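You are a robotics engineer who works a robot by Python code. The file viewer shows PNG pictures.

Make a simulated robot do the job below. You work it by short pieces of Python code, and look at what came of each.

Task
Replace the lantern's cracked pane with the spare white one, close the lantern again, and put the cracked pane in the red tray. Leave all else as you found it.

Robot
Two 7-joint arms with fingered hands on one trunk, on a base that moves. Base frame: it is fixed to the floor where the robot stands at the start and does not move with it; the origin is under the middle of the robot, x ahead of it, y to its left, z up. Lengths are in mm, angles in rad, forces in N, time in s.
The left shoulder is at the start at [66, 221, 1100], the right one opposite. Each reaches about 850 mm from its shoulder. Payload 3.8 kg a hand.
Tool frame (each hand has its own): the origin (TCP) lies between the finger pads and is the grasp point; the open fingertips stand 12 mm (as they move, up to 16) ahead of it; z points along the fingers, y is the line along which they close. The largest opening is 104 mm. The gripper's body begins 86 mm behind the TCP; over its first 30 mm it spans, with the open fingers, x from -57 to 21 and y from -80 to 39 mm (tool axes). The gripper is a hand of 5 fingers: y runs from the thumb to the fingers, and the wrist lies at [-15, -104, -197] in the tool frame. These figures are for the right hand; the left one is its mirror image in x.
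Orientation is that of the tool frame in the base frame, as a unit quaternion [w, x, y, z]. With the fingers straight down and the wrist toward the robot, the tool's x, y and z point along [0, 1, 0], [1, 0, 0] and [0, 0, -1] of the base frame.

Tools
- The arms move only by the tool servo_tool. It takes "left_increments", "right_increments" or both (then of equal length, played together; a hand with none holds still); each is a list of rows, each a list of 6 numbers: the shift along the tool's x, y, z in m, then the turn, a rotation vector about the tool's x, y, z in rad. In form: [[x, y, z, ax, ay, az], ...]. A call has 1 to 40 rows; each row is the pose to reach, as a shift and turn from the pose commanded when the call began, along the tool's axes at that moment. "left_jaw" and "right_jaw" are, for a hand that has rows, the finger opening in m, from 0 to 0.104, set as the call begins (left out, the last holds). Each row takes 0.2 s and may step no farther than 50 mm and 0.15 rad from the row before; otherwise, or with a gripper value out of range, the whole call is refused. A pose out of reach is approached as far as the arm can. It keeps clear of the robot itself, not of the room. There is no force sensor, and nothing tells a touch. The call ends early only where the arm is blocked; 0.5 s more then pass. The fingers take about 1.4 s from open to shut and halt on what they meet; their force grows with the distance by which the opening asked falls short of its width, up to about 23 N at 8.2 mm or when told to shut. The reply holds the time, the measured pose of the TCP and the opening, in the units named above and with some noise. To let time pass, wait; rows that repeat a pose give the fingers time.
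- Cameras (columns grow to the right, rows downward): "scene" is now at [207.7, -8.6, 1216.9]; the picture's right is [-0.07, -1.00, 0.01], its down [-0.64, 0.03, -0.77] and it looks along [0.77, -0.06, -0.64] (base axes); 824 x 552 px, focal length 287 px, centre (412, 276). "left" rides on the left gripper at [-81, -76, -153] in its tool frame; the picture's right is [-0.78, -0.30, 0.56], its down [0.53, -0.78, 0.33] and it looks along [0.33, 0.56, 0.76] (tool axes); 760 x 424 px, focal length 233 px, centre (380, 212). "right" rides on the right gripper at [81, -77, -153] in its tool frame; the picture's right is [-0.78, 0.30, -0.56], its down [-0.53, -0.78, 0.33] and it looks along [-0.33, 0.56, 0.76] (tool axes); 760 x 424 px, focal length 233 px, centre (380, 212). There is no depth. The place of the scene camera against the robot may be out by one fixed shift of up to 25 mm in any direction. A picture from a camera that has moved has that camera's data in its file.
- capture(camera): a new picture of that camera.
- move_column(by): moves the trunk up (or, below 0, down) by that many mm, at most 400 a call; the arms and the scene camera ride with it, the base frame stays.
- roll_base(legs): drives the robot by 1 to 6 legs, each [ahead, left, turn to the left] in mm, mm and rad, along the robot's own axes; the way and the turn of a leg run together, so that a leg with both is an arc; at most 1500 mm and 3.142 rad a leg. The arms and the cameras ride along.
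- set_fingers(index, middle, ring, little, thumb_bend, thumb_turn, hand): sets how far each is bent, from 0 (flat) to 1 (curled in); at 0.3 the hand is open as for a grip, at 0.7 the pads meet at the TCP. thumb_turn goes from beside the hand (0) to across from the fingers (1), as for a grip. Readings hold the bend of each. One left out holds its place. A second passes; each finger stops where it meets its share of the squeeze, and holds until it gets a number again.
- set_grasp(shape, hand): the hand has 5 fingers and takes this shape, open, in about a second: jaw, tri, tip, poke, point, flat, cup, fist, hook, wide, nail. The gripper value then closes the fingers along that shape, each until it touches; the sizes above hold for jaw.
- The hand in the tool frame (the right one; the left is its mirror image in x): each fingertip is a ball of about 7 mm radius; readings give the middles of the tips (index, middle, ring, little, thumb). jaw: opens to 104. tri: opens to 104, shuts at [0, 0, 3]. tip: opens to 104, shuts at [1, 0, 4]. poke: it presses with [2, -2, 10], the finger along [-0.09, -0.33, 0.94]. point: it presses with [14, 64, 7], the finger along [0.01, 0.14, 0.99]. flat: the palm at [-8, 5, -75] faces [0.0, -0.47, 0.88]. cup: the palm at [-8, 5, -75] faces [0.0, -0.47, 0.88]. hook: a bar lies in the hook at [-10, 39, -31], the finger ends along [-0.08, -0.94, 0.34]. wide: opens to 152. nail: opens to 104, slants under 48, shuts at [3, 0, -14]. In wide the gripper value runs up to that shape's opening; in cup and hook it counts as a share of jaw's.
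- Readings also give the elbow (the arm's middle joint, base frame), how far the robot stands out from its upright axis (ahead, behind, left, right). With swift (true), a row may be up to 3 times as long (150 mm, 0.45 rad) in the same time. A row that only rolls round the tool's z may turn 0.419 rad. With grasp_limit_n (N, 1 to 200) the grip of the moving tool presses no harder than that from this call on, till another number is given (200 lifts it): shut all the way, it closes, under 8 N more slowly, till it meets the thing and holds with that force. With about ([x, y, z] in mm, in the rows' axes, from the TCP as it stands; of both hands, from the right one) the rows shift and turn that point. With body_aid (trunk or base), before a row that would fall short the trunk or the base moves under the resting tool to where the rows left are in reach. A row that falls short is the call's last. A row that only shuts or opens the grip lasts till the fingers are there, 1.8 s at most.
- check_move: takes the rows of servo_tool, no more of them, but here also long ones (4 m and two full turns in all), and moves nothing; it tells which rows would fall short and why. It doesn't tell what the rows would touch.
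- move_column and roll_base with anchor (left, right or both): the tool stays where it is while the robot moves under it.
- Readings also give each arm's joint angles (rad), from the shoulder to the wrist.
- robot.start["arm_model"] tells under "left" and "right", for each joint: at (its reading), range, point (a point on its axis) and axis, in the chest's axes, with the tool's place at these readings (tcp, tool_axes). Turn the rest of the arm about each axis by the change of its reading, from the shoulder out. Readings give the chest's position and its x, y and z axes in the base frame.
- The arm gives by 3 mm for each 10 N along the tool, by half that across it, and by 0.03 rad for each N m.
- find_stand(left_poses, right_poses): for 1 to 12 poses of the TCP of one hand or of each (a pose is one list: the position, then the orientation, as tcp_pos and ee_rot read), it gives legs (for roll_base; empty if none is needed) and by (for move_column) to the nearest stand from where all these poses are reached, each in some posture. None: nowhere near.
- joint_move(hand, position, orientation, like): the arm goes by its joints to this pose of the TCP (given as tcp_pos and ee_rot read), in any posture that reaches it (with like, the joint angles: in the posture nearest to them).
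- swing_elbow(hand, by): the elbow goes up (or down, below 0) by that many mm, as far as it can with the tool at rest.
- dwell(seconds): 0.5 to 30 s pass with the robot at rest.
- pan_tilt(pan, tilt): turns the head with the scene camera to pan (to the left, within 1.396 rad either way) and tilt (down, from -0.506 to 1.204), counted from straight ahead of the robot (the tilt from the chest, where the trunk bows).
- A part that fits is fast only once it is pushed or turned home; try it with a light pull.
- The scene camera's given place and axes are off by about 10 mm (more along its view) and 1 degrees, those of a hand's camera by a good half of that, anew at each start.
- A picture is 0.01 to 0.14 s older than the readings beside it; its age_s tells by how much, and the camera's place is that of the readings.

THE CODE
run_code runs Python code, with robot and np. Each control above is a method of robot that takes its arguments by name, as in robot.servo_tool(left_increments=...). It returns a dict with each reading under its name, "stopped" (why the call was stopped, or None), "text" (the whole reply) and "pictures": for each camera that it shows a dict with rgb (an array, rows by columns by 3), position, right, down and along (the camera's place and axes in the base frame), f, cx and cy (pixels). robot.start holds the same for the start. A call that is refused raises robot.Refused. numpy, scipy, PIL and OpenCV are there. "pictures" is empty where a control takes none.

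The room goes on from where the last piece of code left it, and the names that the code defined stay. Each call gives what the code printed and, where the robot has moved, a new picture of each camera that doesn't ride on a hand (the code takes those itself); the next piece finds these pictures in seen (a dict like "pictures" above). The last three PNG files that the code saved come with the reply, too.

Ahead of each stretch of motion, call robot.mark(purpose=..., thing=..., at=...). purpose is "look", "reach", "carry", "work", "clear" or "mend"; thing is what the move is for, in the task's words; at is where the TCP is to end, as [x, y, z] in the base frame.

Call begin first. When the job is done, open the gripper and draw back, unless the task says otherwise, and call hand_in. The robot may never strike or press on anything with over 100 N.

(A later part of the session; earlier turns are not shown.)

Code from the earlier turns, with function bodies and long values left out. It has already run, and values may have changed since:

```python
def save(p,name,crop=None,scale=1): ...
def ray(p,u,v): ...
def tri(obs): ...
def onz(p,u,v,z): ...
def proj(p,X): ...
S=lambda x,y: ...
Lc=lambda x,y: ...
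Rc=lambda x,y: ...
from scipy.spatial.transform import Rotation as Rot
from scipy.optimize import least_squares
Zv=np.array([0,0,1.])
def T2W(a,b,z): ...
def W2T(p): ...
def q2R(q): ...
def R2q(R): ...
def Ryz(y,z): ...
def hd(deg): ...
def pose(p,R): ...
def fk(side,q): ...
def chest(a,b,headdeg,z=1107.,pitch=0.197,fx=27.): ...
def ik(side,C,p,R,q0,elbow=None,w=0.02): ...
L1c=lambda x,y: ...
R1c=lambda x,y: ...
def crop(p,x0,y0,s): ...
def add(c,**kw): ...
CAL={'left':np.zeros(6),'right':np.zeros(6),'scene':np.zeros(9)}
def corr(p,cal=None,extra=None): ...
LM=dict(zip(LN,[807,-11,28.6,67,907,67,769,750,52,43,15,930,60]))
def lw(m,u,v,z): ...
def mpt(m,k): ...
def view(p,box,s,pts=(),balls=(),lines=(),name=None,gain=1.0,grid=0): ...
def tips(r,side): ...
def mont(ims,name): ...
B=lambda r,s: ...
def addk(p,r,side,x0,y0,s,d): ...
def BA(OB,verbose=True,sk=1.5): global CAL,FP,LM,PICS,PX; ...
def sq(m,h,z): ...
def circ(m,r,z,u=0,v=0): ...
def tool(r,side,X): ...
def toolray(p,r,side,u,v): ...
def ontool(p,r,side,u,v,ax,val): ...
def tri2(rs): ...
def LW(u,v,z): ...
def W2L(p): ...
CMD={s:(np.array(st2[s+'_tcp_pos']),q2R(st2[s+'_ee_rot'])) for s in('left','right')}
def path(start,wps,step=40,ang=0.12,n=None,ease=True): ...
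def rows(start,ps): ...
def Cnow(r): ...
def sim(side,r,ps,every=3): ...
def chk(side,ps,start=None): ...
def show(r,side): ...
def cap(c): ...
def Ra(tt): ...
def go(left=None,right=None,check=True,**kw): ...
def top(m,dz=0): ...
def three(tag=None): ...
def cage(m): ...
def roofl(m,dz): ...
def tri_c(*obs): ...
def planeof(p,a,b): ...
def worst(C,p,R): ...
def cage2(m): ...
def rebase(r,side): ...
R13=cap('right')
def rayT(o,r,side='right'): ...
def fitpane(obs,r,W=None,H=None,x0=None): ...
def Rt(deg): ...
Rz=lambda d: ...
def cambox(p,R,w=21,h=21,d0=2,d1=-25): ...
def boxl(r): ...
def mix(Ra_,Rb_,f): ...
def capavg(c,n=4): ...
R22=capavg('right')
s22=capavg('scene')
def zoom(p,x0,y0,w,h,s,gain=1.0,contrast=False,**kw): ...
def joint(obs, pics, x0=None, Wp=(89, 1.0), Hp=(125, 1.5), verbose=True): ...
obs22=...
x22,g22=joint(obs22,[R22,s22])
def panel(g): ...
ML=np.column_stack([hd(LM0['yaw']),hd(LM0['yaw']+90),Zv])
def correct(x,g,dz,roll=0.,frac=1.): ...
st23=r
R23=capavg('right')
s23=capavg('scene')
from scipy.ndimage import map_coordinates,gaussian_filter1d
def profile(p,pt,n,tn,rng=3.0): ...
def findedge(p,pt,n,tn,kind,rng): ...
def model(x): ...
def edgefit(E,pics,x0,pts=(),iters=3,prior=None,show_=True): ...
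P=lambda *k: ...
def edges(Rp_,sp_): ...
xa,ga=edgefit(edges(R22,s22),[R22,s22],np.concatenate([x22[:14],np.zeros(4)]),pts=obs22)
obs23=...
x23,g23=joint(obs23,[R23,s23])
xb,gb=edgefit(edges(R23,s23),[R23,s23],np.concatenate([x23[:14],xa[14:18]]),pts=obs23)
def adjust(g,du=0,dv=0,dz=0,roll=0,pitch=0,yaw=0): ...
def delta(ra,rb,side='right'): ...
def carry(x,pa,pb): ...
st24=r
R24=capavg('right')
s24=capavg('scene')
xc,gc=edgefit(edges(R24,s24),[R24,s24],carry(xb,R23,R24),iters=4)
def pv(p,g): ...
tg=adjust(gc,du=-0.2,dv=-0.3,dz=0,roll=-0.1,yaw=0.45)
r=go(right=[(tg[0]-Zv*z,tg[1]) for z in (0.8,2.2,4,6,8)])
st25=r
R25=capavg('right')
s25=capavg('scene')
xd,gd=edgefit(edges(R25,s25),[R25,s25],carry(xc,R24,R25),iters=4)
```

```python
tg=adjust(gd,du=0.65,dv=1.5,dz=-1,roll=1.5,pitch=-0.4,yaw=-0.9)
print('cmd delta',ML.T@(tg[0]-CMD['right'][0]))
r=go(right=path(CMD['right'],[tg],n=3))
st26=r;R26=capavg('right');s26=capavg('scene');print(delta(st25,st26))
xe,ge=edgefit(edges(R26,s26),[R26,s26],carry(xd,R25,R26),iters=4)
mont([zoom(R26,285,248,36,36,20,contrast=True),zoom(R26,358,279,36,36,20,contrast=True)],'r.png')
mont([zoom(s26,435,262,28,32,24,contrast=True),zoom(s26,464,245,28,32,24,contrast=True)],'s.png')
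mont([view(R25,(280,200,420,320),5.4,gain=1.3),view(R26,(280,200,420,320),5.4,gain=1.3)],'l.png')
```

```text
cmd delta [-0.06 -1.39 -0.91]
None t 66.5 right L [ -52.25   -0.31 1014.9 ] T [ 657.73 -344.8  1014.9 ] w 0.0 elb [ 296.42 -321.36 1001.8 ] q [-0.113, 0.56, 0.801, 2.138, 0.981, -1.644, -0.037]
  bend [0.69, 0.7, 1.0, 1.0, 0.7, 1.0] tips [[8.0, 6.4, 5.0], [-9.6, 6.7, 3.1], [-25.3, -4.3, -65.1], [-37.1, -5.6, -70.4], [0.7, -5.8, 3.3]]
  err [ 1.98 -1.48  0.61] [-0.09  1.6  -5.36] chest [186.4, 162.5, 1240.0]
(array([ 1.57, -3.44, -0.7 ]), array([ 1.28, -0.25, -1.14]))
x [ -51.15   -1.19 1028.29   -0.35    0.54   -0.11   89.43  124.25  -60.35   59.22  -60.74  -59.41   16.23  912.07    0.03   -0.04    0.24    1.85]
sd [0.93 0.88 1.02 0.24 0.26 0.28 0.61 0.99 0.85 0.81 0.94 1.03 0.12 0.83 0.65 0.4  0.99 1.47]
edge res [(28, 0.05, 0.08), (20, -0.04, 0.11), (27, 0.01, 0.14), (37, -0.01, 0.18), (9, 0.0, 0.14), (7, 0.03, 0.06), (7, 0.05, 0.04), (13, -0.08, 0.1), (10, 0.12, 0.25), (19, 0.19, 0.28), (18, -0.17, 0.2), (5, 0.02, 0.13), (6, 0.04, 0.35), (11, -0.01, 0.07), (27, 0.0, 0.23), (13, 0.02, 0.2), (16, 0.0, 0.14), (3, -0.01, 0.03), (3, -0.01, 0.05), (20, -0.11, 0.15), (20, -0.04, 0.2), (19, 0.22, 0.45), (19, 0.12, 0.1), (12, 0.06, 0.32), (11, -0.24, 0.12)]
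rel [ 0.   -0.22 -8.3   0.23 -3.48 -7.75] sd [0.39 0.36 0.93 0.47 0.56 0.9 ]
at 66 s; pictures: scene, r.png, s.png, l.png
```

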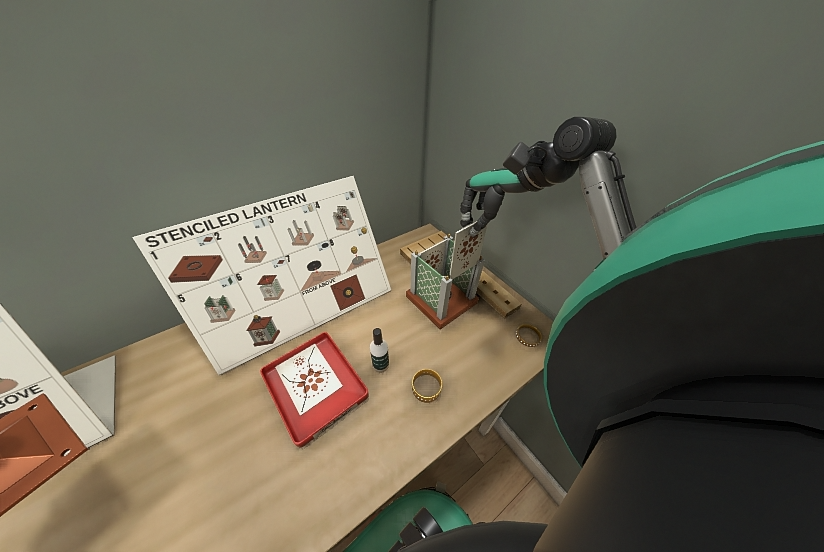

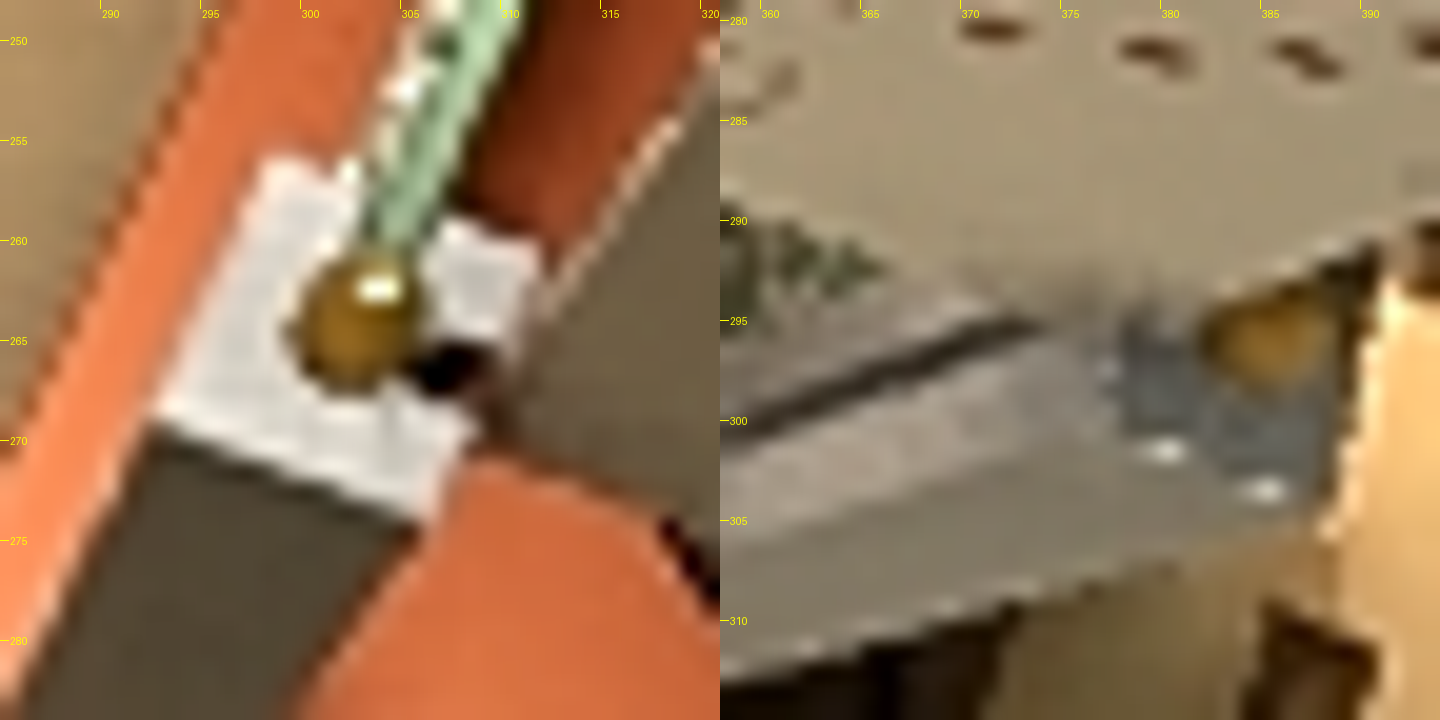

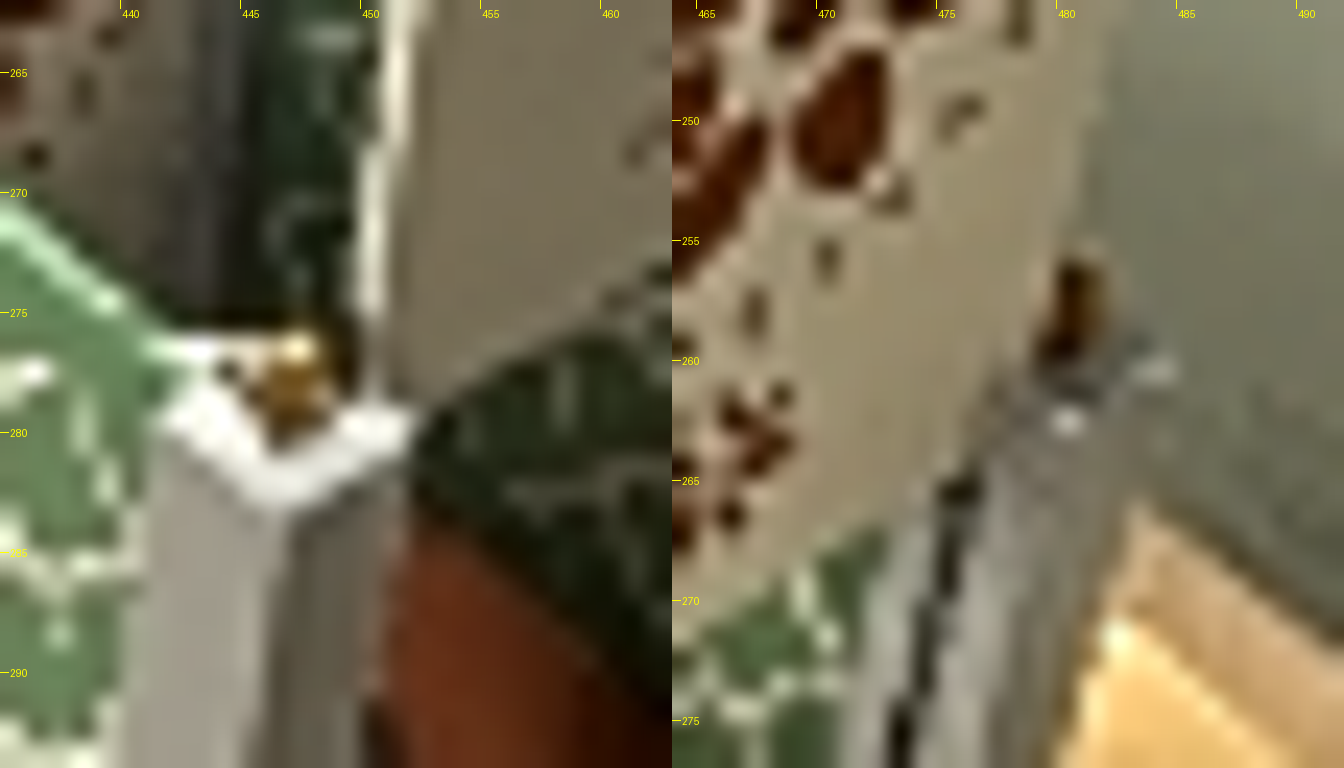

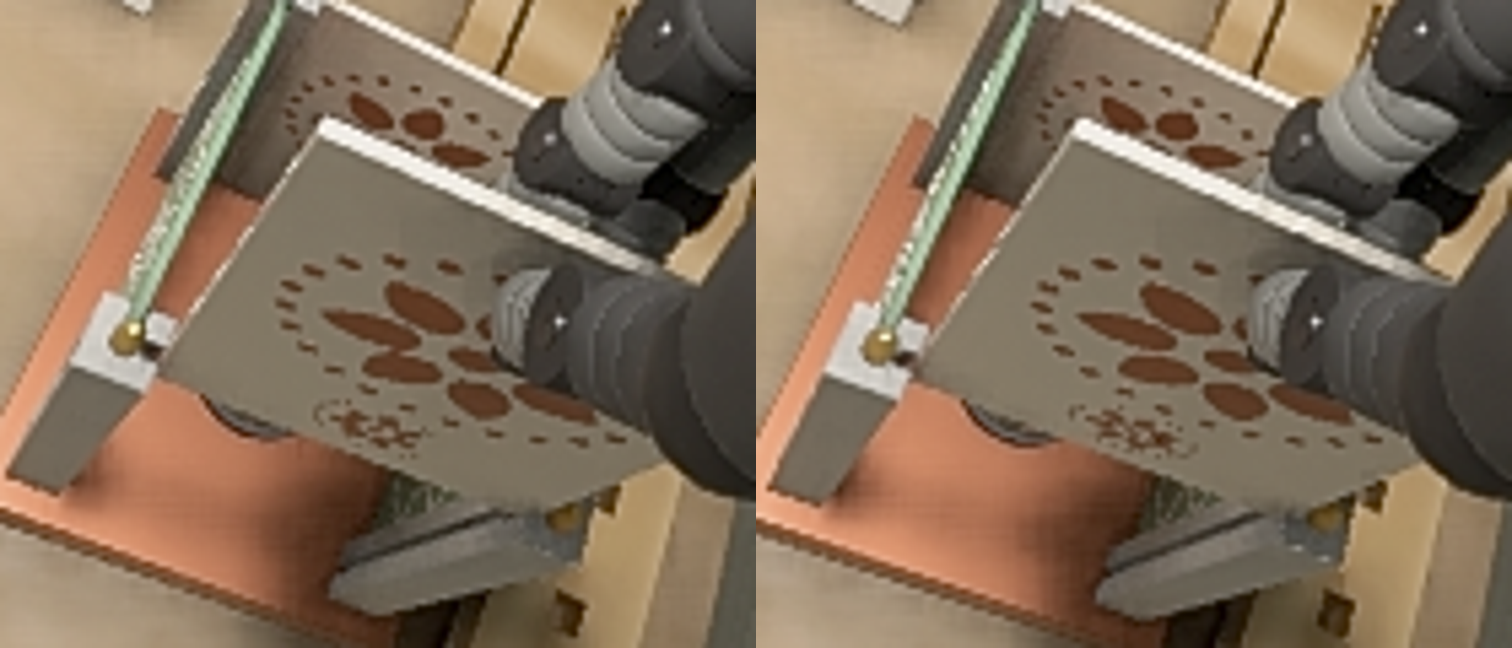

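```python
def ov(g,x):
    zt_=x[13];o=[]
    for s in 'LR':
        o.append([LW(*g((s,a,b))) for a,b in[(0,0),(0,1),(.375,1),(.375,.75),(.625,.75),(.625,1),(1,1),(1,0),(0,0)]])
    for b in(1,-1):
        t=(g(P(0,b,0))[2]-zt_)/x[7]
        o.append([LW(*g(P(-1,b*.9,t))),LW(*g(P(-1,b,t))),LW(*g(P(1,b,t))),LW(*g(P(1,b*.9,t)))])
    return o
def withex(p,x,i):
    q=corr(p,None,x[18+6*i:24+6*i]);q['cam']='raw';return q
CAL['raw']=np.zeros(6)
q=withex(R26,xe,0);q5=withex(R25,xd,0)
mont([zoom(q,296,255,24,24,30,contrast=True,lines=ov(ge,xe)),zoom(q,296,255,24,24,30,contrast=True)],'r.png')
mont([zoom(q5,296,253,24,24,30,contrast=True,lines=ov(gd,xd)),zoom(q,368,284,24,24,30,contrast=True,lines=ov(ge,xe))],'l.png')
```

```text
at 66 s; pictures: r.png, l.png
```

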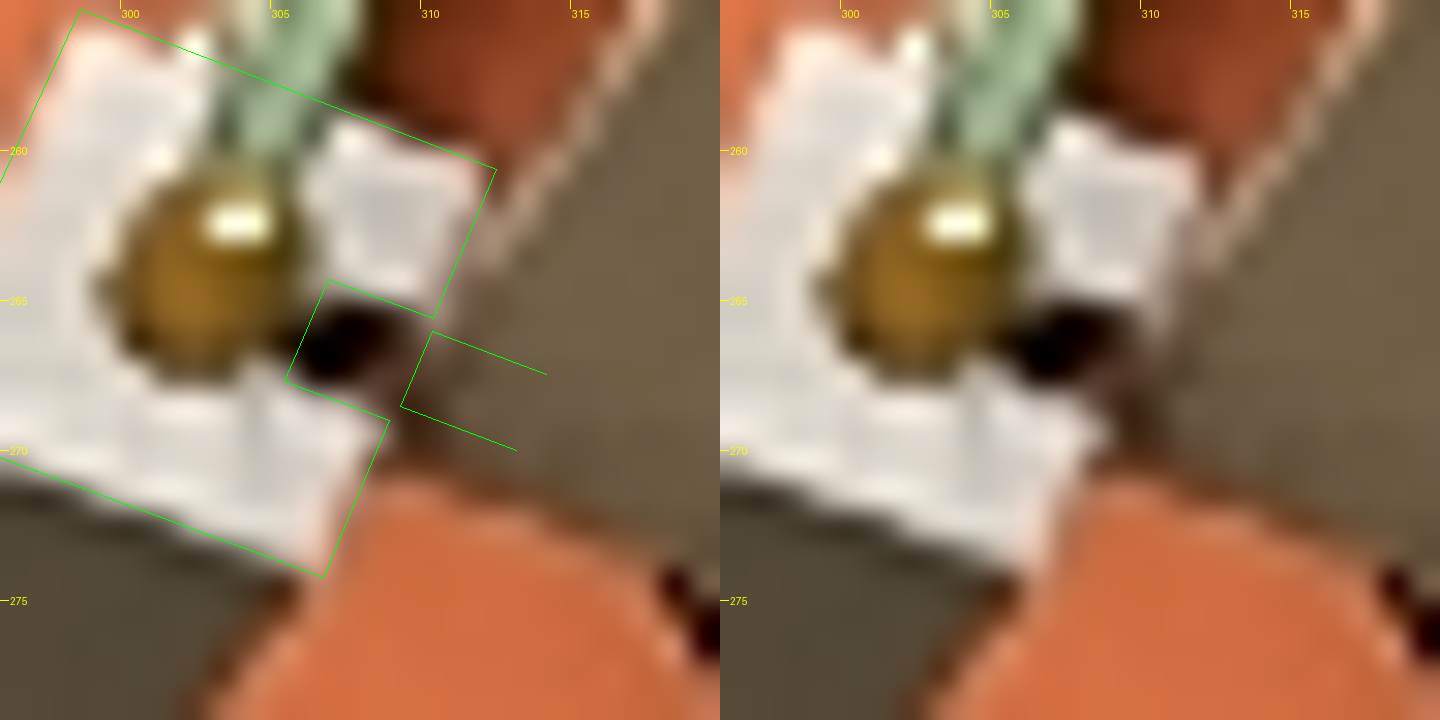

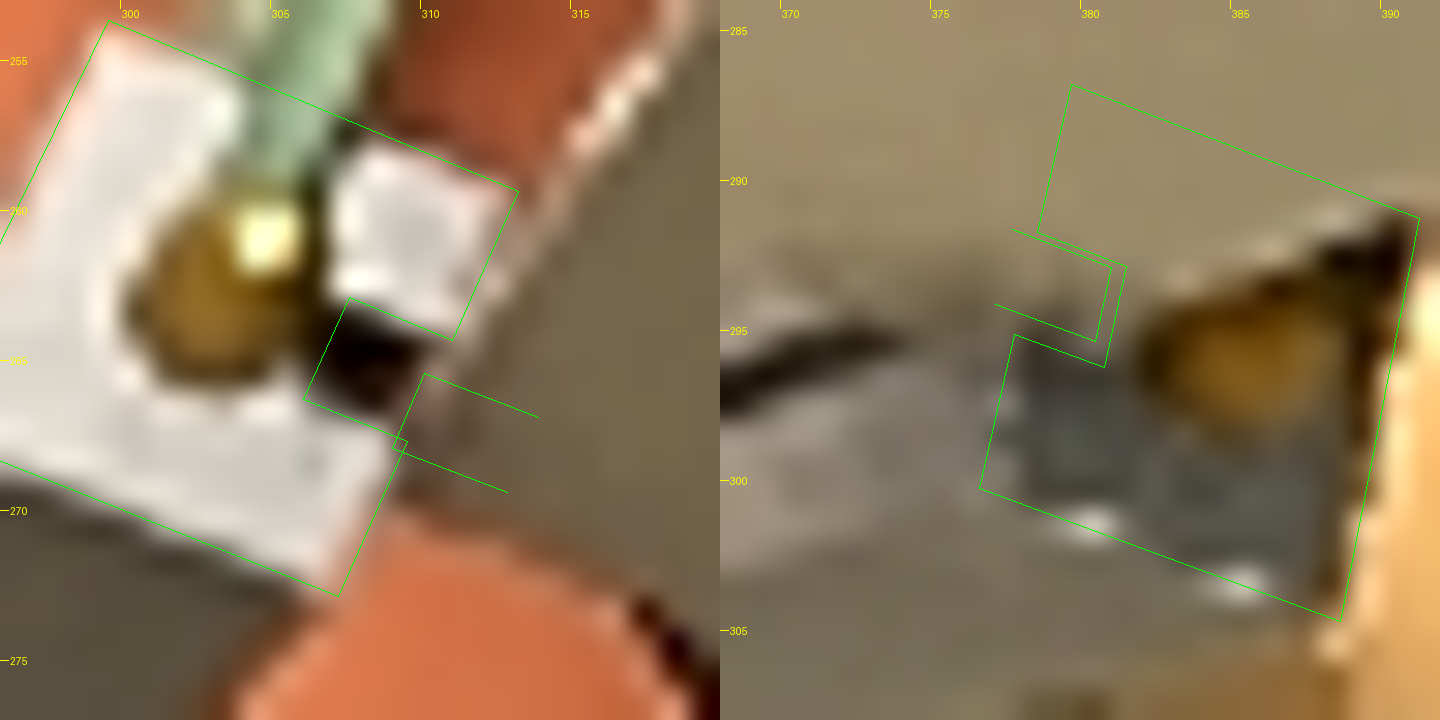

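```python
t1=adjust(ge,dv=1.0,roll=0.15,pitch=-0.15);t2=adjust(ge,dv=1.9,du=0.15,roll=0.3,pitch=-0.3,yaw=-0.2);t3=adjust(ge,dv=1.9,du=0.35,dz=-0.5,roll=0.3,pitch=-0.3,yaw=-0.45)
r=go(right=[t1,t2,t3])
st27=r;R27=capavg('right');s27=capavg('scene');print(delta(st26,st27))
xf,gf=edgefit(edges(R27,s27),[R27,s27],carry(xe,R26,R27),iters=4)
q=withex(R27,xf,0)
mont([zoom(q,296,255,24,24,30,contrast=True,lines=ov(gf,xf)),zoom(q,296,255,24,24,30,contrast=True)],'r.png')
mont([zoom(s27,435,262,28,32,24,contrast=True),zoom(s27,464,245,28,32,24,contrast=True)],'s.png')
mont([view(R26,(280,200,420,320),5.4,gain=1.3),view(R27,(280,200,420,320),5.4,gain=1.3)],'l.png')
```

```text
None t 67.2 right L [ -54.17    2.06 1016.  ] T [ 655.68 -342.55 1016.  ] w 0.0 elb [ 296.9  -317.18 1001.4 ] q [-0.113, 0.553, 0.805, 2.142, 0.986, -1.642, -0.037]
  bend [0.69, 0.7, 1.0, 1.0, 0.7, 1.0] tips [[8.0, 6.4, 5.0], [-9.6, 6.7, 3.1], [-25.3, -4.3, -65.1], [-37.1, -5.6, -70.4], [0.7, -5.8, 3.3]]
  err [-0.02 -1.36  2.2 ] [0.62 0.88 4.85] chest [186.5, 162.6, 1240.0]
(array([-1.91,  2.37,  1.1 ]), array([ 0.32, -0.36,  0.13]))
x [ -52.13   -0.53 1028.57   -0.08    0.12   -0.07   89.51  124.94  -60.66   58.23  -61.18  -58.19   16.25  911.53    0.25   -0.12   -0.6     1.58]
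sd [1.05 0.91 1.07 0.24 0.26 0.28 0.63 1.01 0.98 0.85 1.06 1.07 0.12 0.93 0.65 0.4  1.   1.4 ]
edge res [(28, 0.07, 0.09), (20, -0.04, 0.14), (27, -0.01, 0.14), (37, -0.01, 0.17), (8, -0.01, 0.15), (7, 0.02, 0.07), (7, 0.06, 0.1), (13, -0.08, 0.04), (10, 0.13, 0.06), (19, 0.08, 0.19), (19, -0.11, 0.18), (5, 0.02, 0.1), (7, 0.16, 0.45), (11, -0.06, 0.08), (26, 0.06, 0.14), (14, 0.03, 0.2), (16, 0.02, 0.13), (3, 0.01, 0.05), (3, -0.04, 0.05), (20, -0.12, 0.15), (20, -0.04, 0.21), (19, 0.2, 0.46), (19, 0.03, 0.29), (11, 0.03, 0.28), (9, -0.19, 0.32)]
rel [ 0.2   2.07 -7.96  0.6  -3.54 -7.83] sd [0.4  0.36 0.94 0.47 0.57 0.91]
at 67 s; pictures: scene, r.png, s.png, l.png
```

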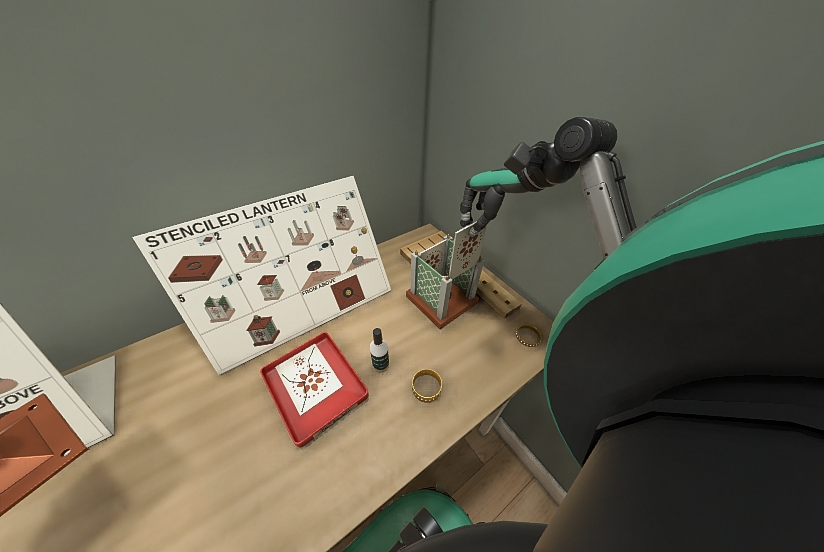

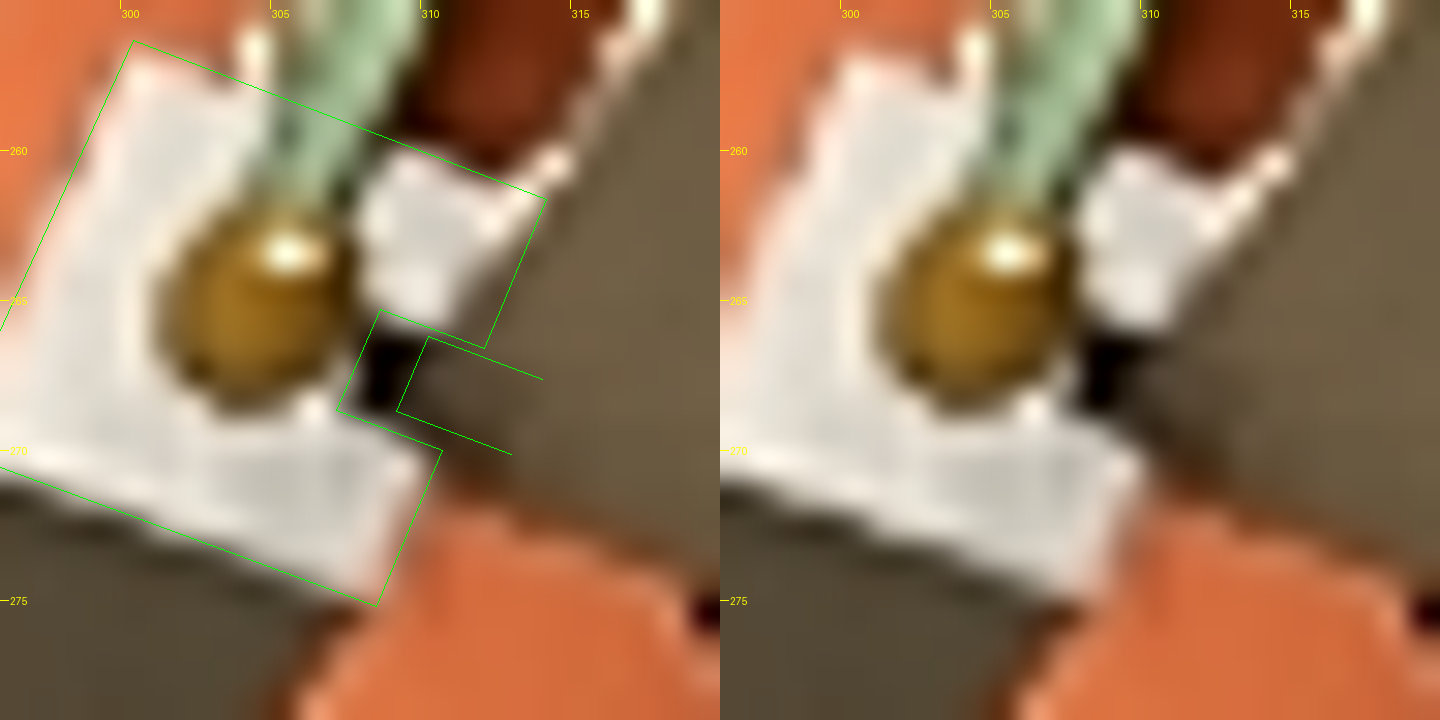

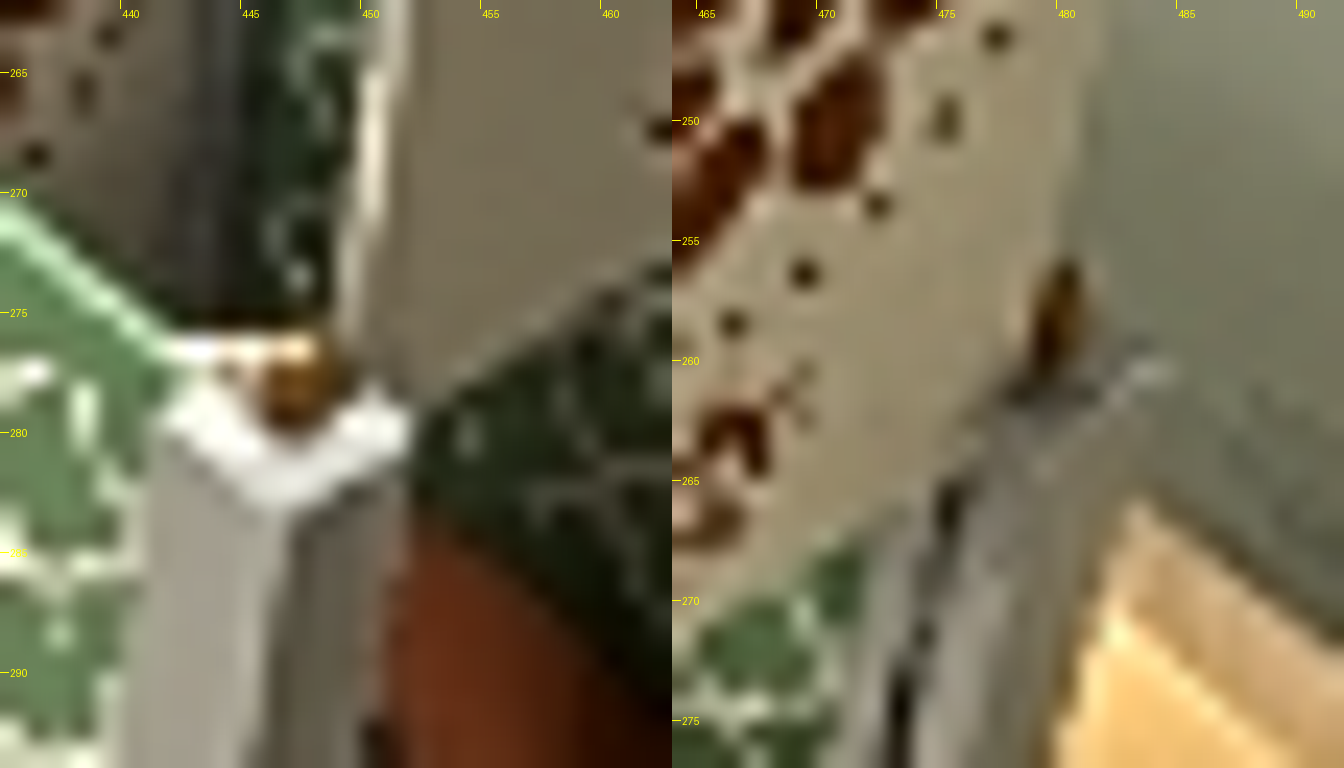

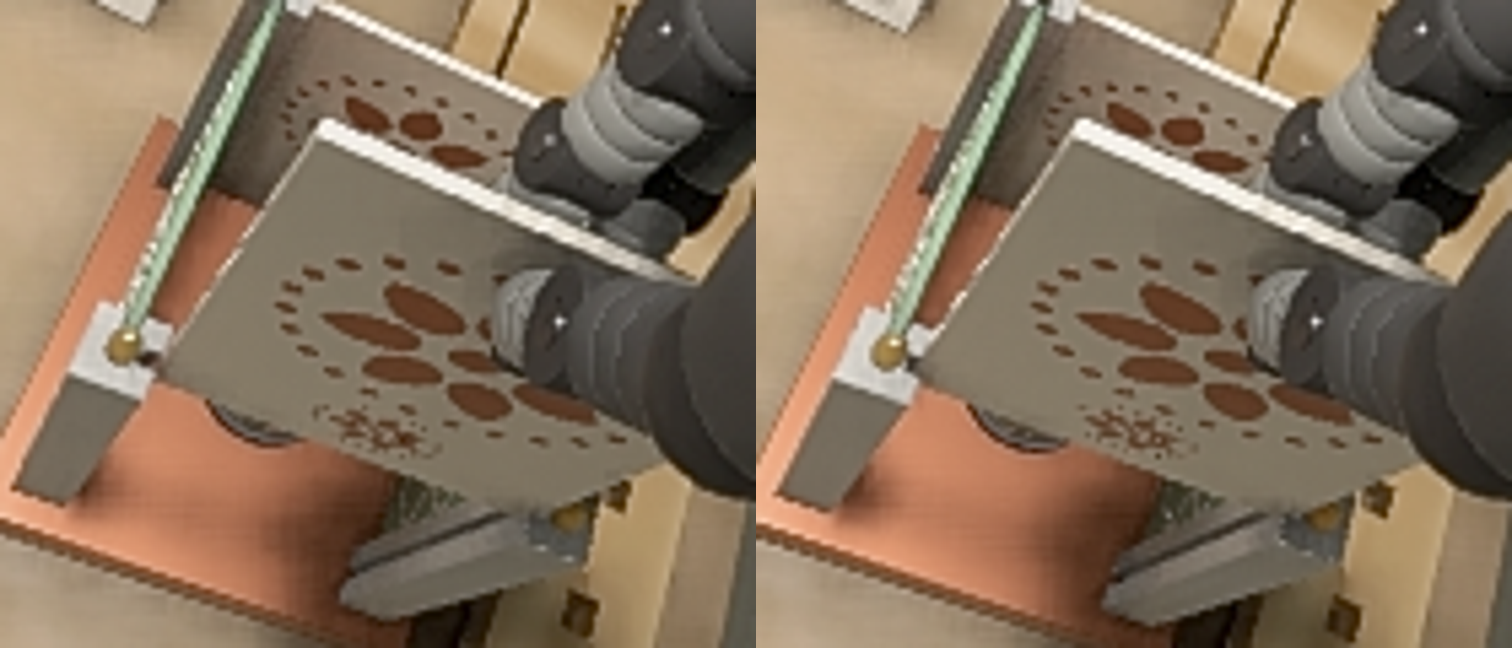

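```python
tg=adjust(gf,dv=0.7,du=-0.2)
r=go(right=[(tg[0]-Zv*z,tg[1]) for z in (3,9,17,27,38,49,58,63)])
st28=r;R28=capavg('right');s28=capavg('scene');print(delta(st27,st28))
mont([view(R27,(260,190,420,330),4.7,gain=1.3),view(R28,(260,190,420,330),4.7,gain=1.3)],'r.png')
view(s28,(385,195,500,335),8,gain=1.3,lines=cage2(LM),name='s.png')
```

```text
None t 69.2 right L [-54.81   3.42 952.9 ] T [ 654.96 -341.23  952.9 ] w 0.0 elb [ 273.19 -294.94  983.6 ] q [-0.197, 0.447, 0.763, 2.098, 0.922, -1.497, -0.143]
  bend [0.69, 0.7, 1.0, 1.0, 0.7, 1.0] tips [[8.0, 6.4, 5.0], [-9.6, 6.7, 3.1], [-25.3, -4.3, -65.1], [-37.1, -5.6, -70.4], [0.7, -5.8, 3.3]]
  err [-0.71 -0.99  2.1 ] [0.03 3.9  2.37] chest [186.4, 162.6, 1240.0]
(array([ -0.64,   1.36, -63.1 ]), array([ 0.05,  0.17, -0.14]))
at 69 s; pictures: scene, r.png, s.png
```

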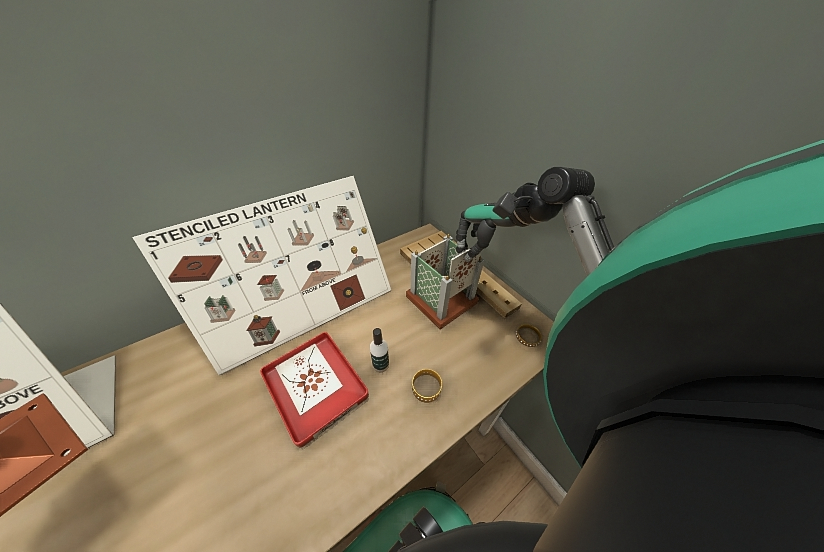

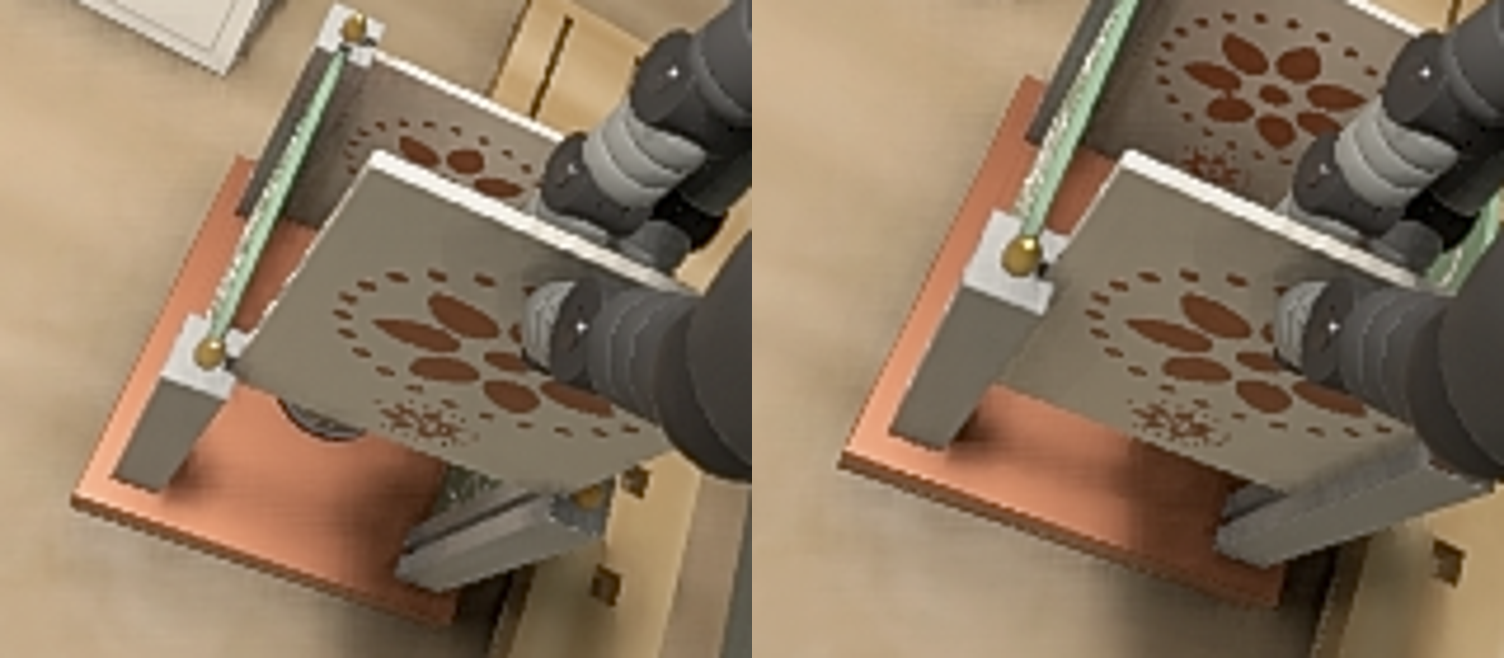

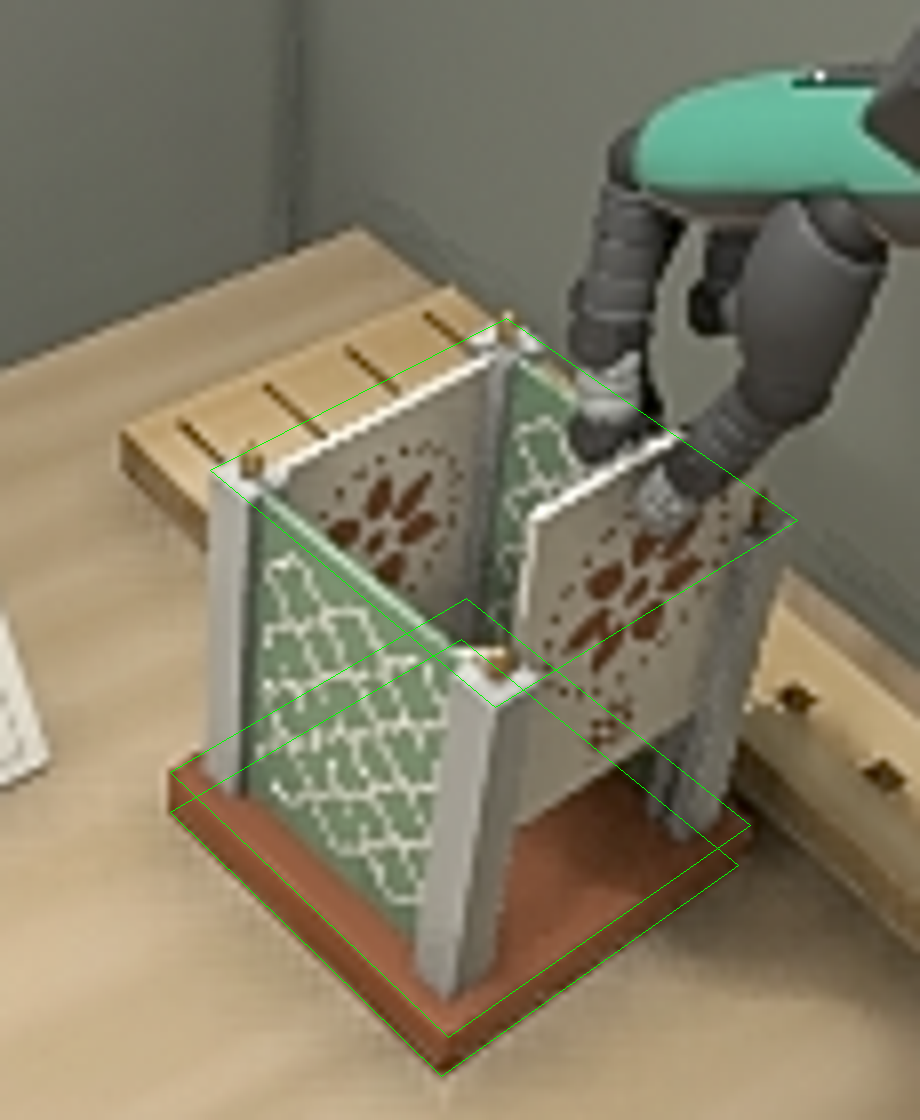

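```python
p0,R0_=CMD['right']
r=go(right=[(p0-Zv*z,R0_) for z in (7,20,33,44,52,56,58.5)])
st29=r;R29=capavg('right');s29=capavg('scene')
mont([view(R29,(240,170,430,340),4,gain=1.5,lines=cage2(LM)),view(R13,(240,170,430,340),4,gain=1.5)],'r.png')
view(s29,(385,195,520,335),8,gain=1.3,lines=cage2(LM),name='s.png')
```

```text
None t 70.8 right L [-54.56   4.3  896.8 ] T [ 655.16 -340.33  896.8 ] w 0.0 elb [ 253.76 -276.09  978.4 ] q [-0.243, 0.374, 0.71, 2.023, 0.878, -1.361, -0.236]
  bend [0.69, 0.7, 1.0, 1.0, 0.7, 1.0] tips [[8.0, 6.4, 5.0], [-9.6, 6.7, 3.1], [-25.3, -4.3, -65.1], [-37.1, -5.6, -70.4], [0.7, -5.8, 3.3]]
  err [-0.91 -0.09  4.5 ] [ 4.1  -1.15  3.51] chest [185.9, 162.8, 1240.1]
at 71 s; pictures: scene, r.png, s.png
```

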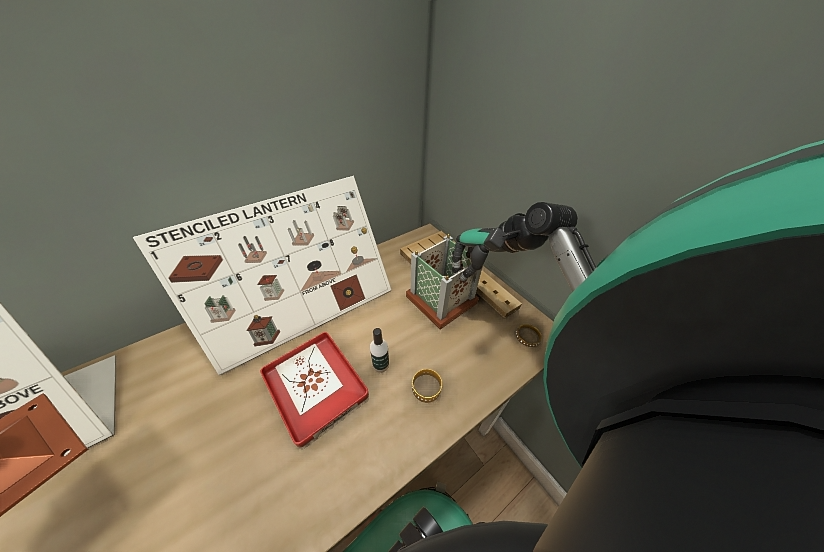

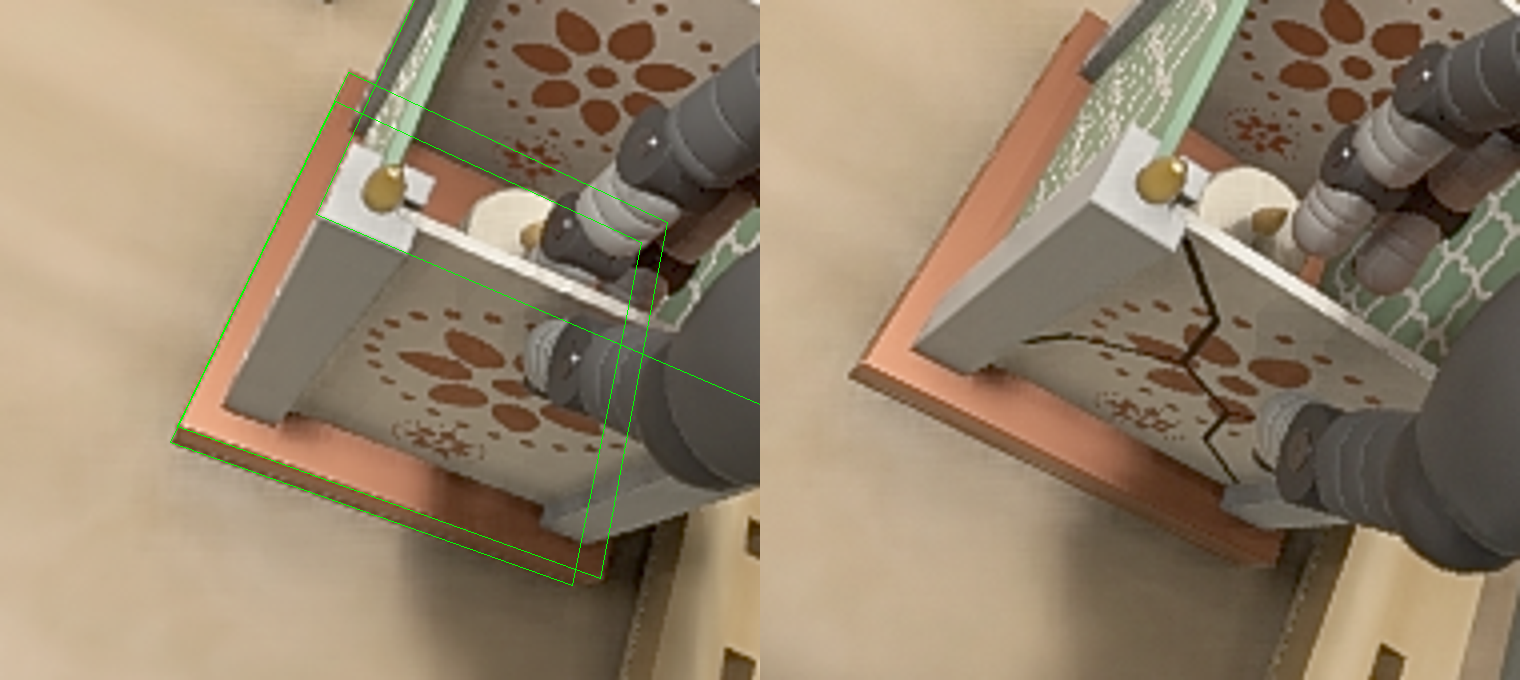

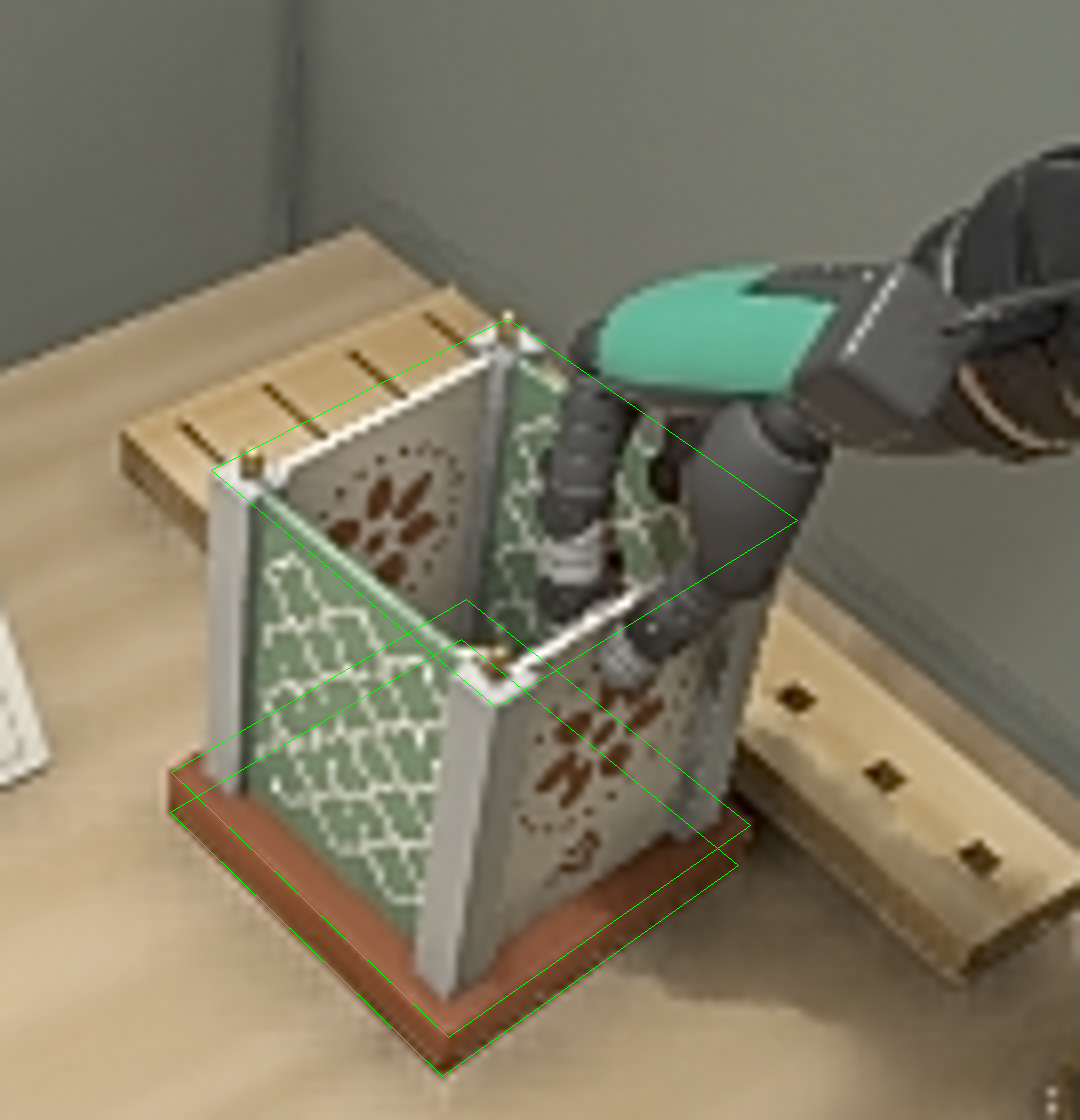

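```python
p0,R0_=CMD['right']
Prest=T2W(565,-295,875);Rrest=Rt(55)
robot.mark(purpose='clear',thing='spare white pane',at=[float(v) for v in Prest])
r=go(right=[(p0+Zv*1.5,R0_)],right_jaw=0.022)
up=[(p0+Zv*z,R0_) for z in (8,24,44)]
ps=up+path(up[-1],[(T2W(632,-332,955),mix(R0_,Rrest,.17)),(T2W(590,-310,930),mix(R0_,Rrest,.6)),(Prest,Rrest)],step=35,ang=0.13)
sim('right',r,ps,3);print(len(ps))
print(np.round([W2L(p+R@np.array([0,20,10]))for p,R in ps]).tolist())
```

```text
None t 71.5 right L [-52.7    5.69 895.1 ] T [ 656.94 -338.84  895.1 ] w 0.0 elb [ 253.76 -276.09  978.4 ] q [-0.243, 0.372, 0.709, 2.023, 0.876, -1.361, -0.236]
  bend [0.68, 0.69, 1.0, 1.0, 0.7, 1.0] tips [[7.2, 7.9, 4.7], [-9.6, 8.5, 3.6], [-25.3, -4.3, -65.1], [-37.1, -5.6, -70.4], [0.6, -8.7, 3.0]]
  err [0.09 2.01 1.3 ] [ 2.43 -0.07  3.64] chest [186.4, 162.6, 1239.9]
0 0.0 [-0.24, 0.38, 0.72, 2.03, 0.88, -1.37, -0.23] tcp [ 656. -341.  900.] elb [ 255. -276.  978.] wr [ 544. -391. 1087.]
3 0.0 [-0.26, 0.37, 0.79, 2.15, 0.92, -1.43, -0.19] tcp [ 646. -337.  946.] elb [ 250. -276.  980.] wr [ 523. -386. 1127.]
6 0.0 [-0.45, -0.01, 0.91, 2.35, 1.08, -1.12, -0.56] tcp [ 606. -319.  945.] elb [ 176. -180.  973.] wr [ 432. -358. 1080.]
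9 0.0 [-0.49, -0.35, 0.96, 2.25, 1.54, -0.96, -1.28] tcp [ 579. -304.  913.] elb [159. -83. 987.] wr [ 370. -335.  988.]
12 0.0 [-0.5, -0.4, 0.94, 2.01, 1.97, -1.0, -1.82] tcp [ 565. -295.  875.] elb [159. -67. 992.] wr [ 345. -324.  903.]
13
[[-33.0, 4.0, 891.0], [-33.0, 4.0, 907.0], [-33.0, 4.0, 927.0], [-42.0, 8.0, 938.0], [-57.0, 15.0, 949.0], [-69.0, 22.0, 949.0], [-80.0, 28.0, 944.0], [-90.0, 34.0, 938.0], [-99.0, 40.0, 930.0], [-107.0, 45.0, 919.0], [-115.0, 50.0, 905.0], [-120.0, 53.0, 892.0], [-122.0, 55.0, 886.0]]
at 72 s; pictures: scene
```

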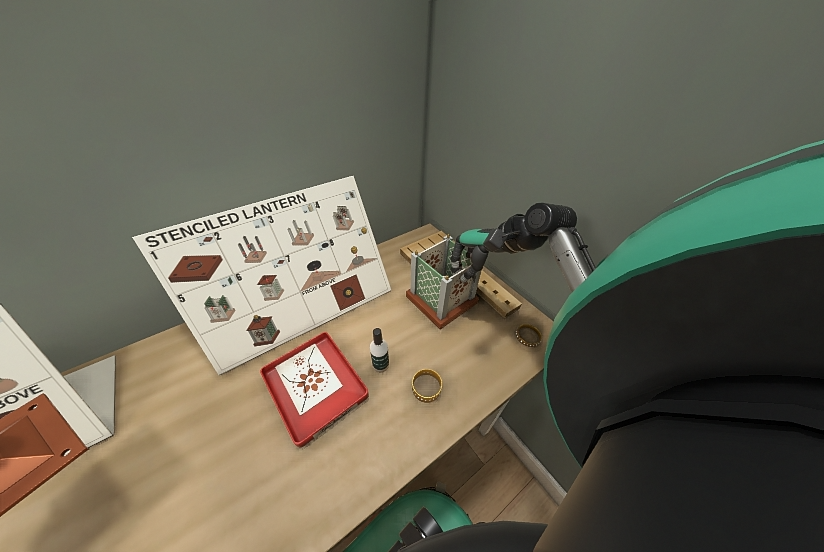

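```python
R30=cap('right');view(R30,(240,170,450,340),5,gain=1.5,name='r.png')
c=robot.check_move(right_increments=[[0]*6])['text'];print(c)
print(chk('right',ps))
Rrest=Rz(-14)@Rt(50);Prest=T2W(565,-315,880)
ps=up+path(up[-1],[(T2W(634,-335,955),mix(R0_,Rrest,.15)),(T2W(592,-322,932),mix(R0_,Rrest,.6)),(Prest,Rrest)],step=35,ang=0.13)
sim('right',r,ps,3);print(chk('right',ps))
```

```text
every row is in reach
right fingertips at the last pose, as now bent (base frame): [[751.0, -22.0, 894.0], [758.0, -38.0, 890.0], [745.0, -73.0, 949.0], [749.0, -86.0, 953.0], [722.0, -45.0, 891.0]]
every row is in reach
0 0.0 [-0.24, 0.38, 0.72, 2.03, 0.88, -1.37, -0.23] tcp [ 656. -341.  900.] elb [ 255. -276.  978.] wr [ 544. -391. 1087.]
3 0.0 [-0.26, 0.37, 0.8, 2.17, 0.9, -1.43, -0.18] tcp [ 645. -338.  948.] elb [ 248. -275.  979.] wr [ 521. -382. 1129.]
6 0.0 [-0.49, -0.06, 0.88, 2.4, 0.95, -1.03, -0.49] tcp [ 603. -325.  942.] elb [ 165. -165.  977.] wr [ 425. -339. 1077.]
9 0.0 [-0.61, -0.4, 0.83, 2.29, 1.55, -0.65, -1.34] tcp [ 574. -317.  903.] elb [ 134.  -67. 1008.] wr [ 363. -302.  975.]
11 0.0 [-0.67, -0.4, 0.76, 2.16, 2.01, -0.58, -1.84] tcp [ 565. -315.  880.] elb [ 122.  -67. 1017.] wr [ 348. -290.  927.]
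every row is in reach
at 72 s; pictures: scene, r.png
```

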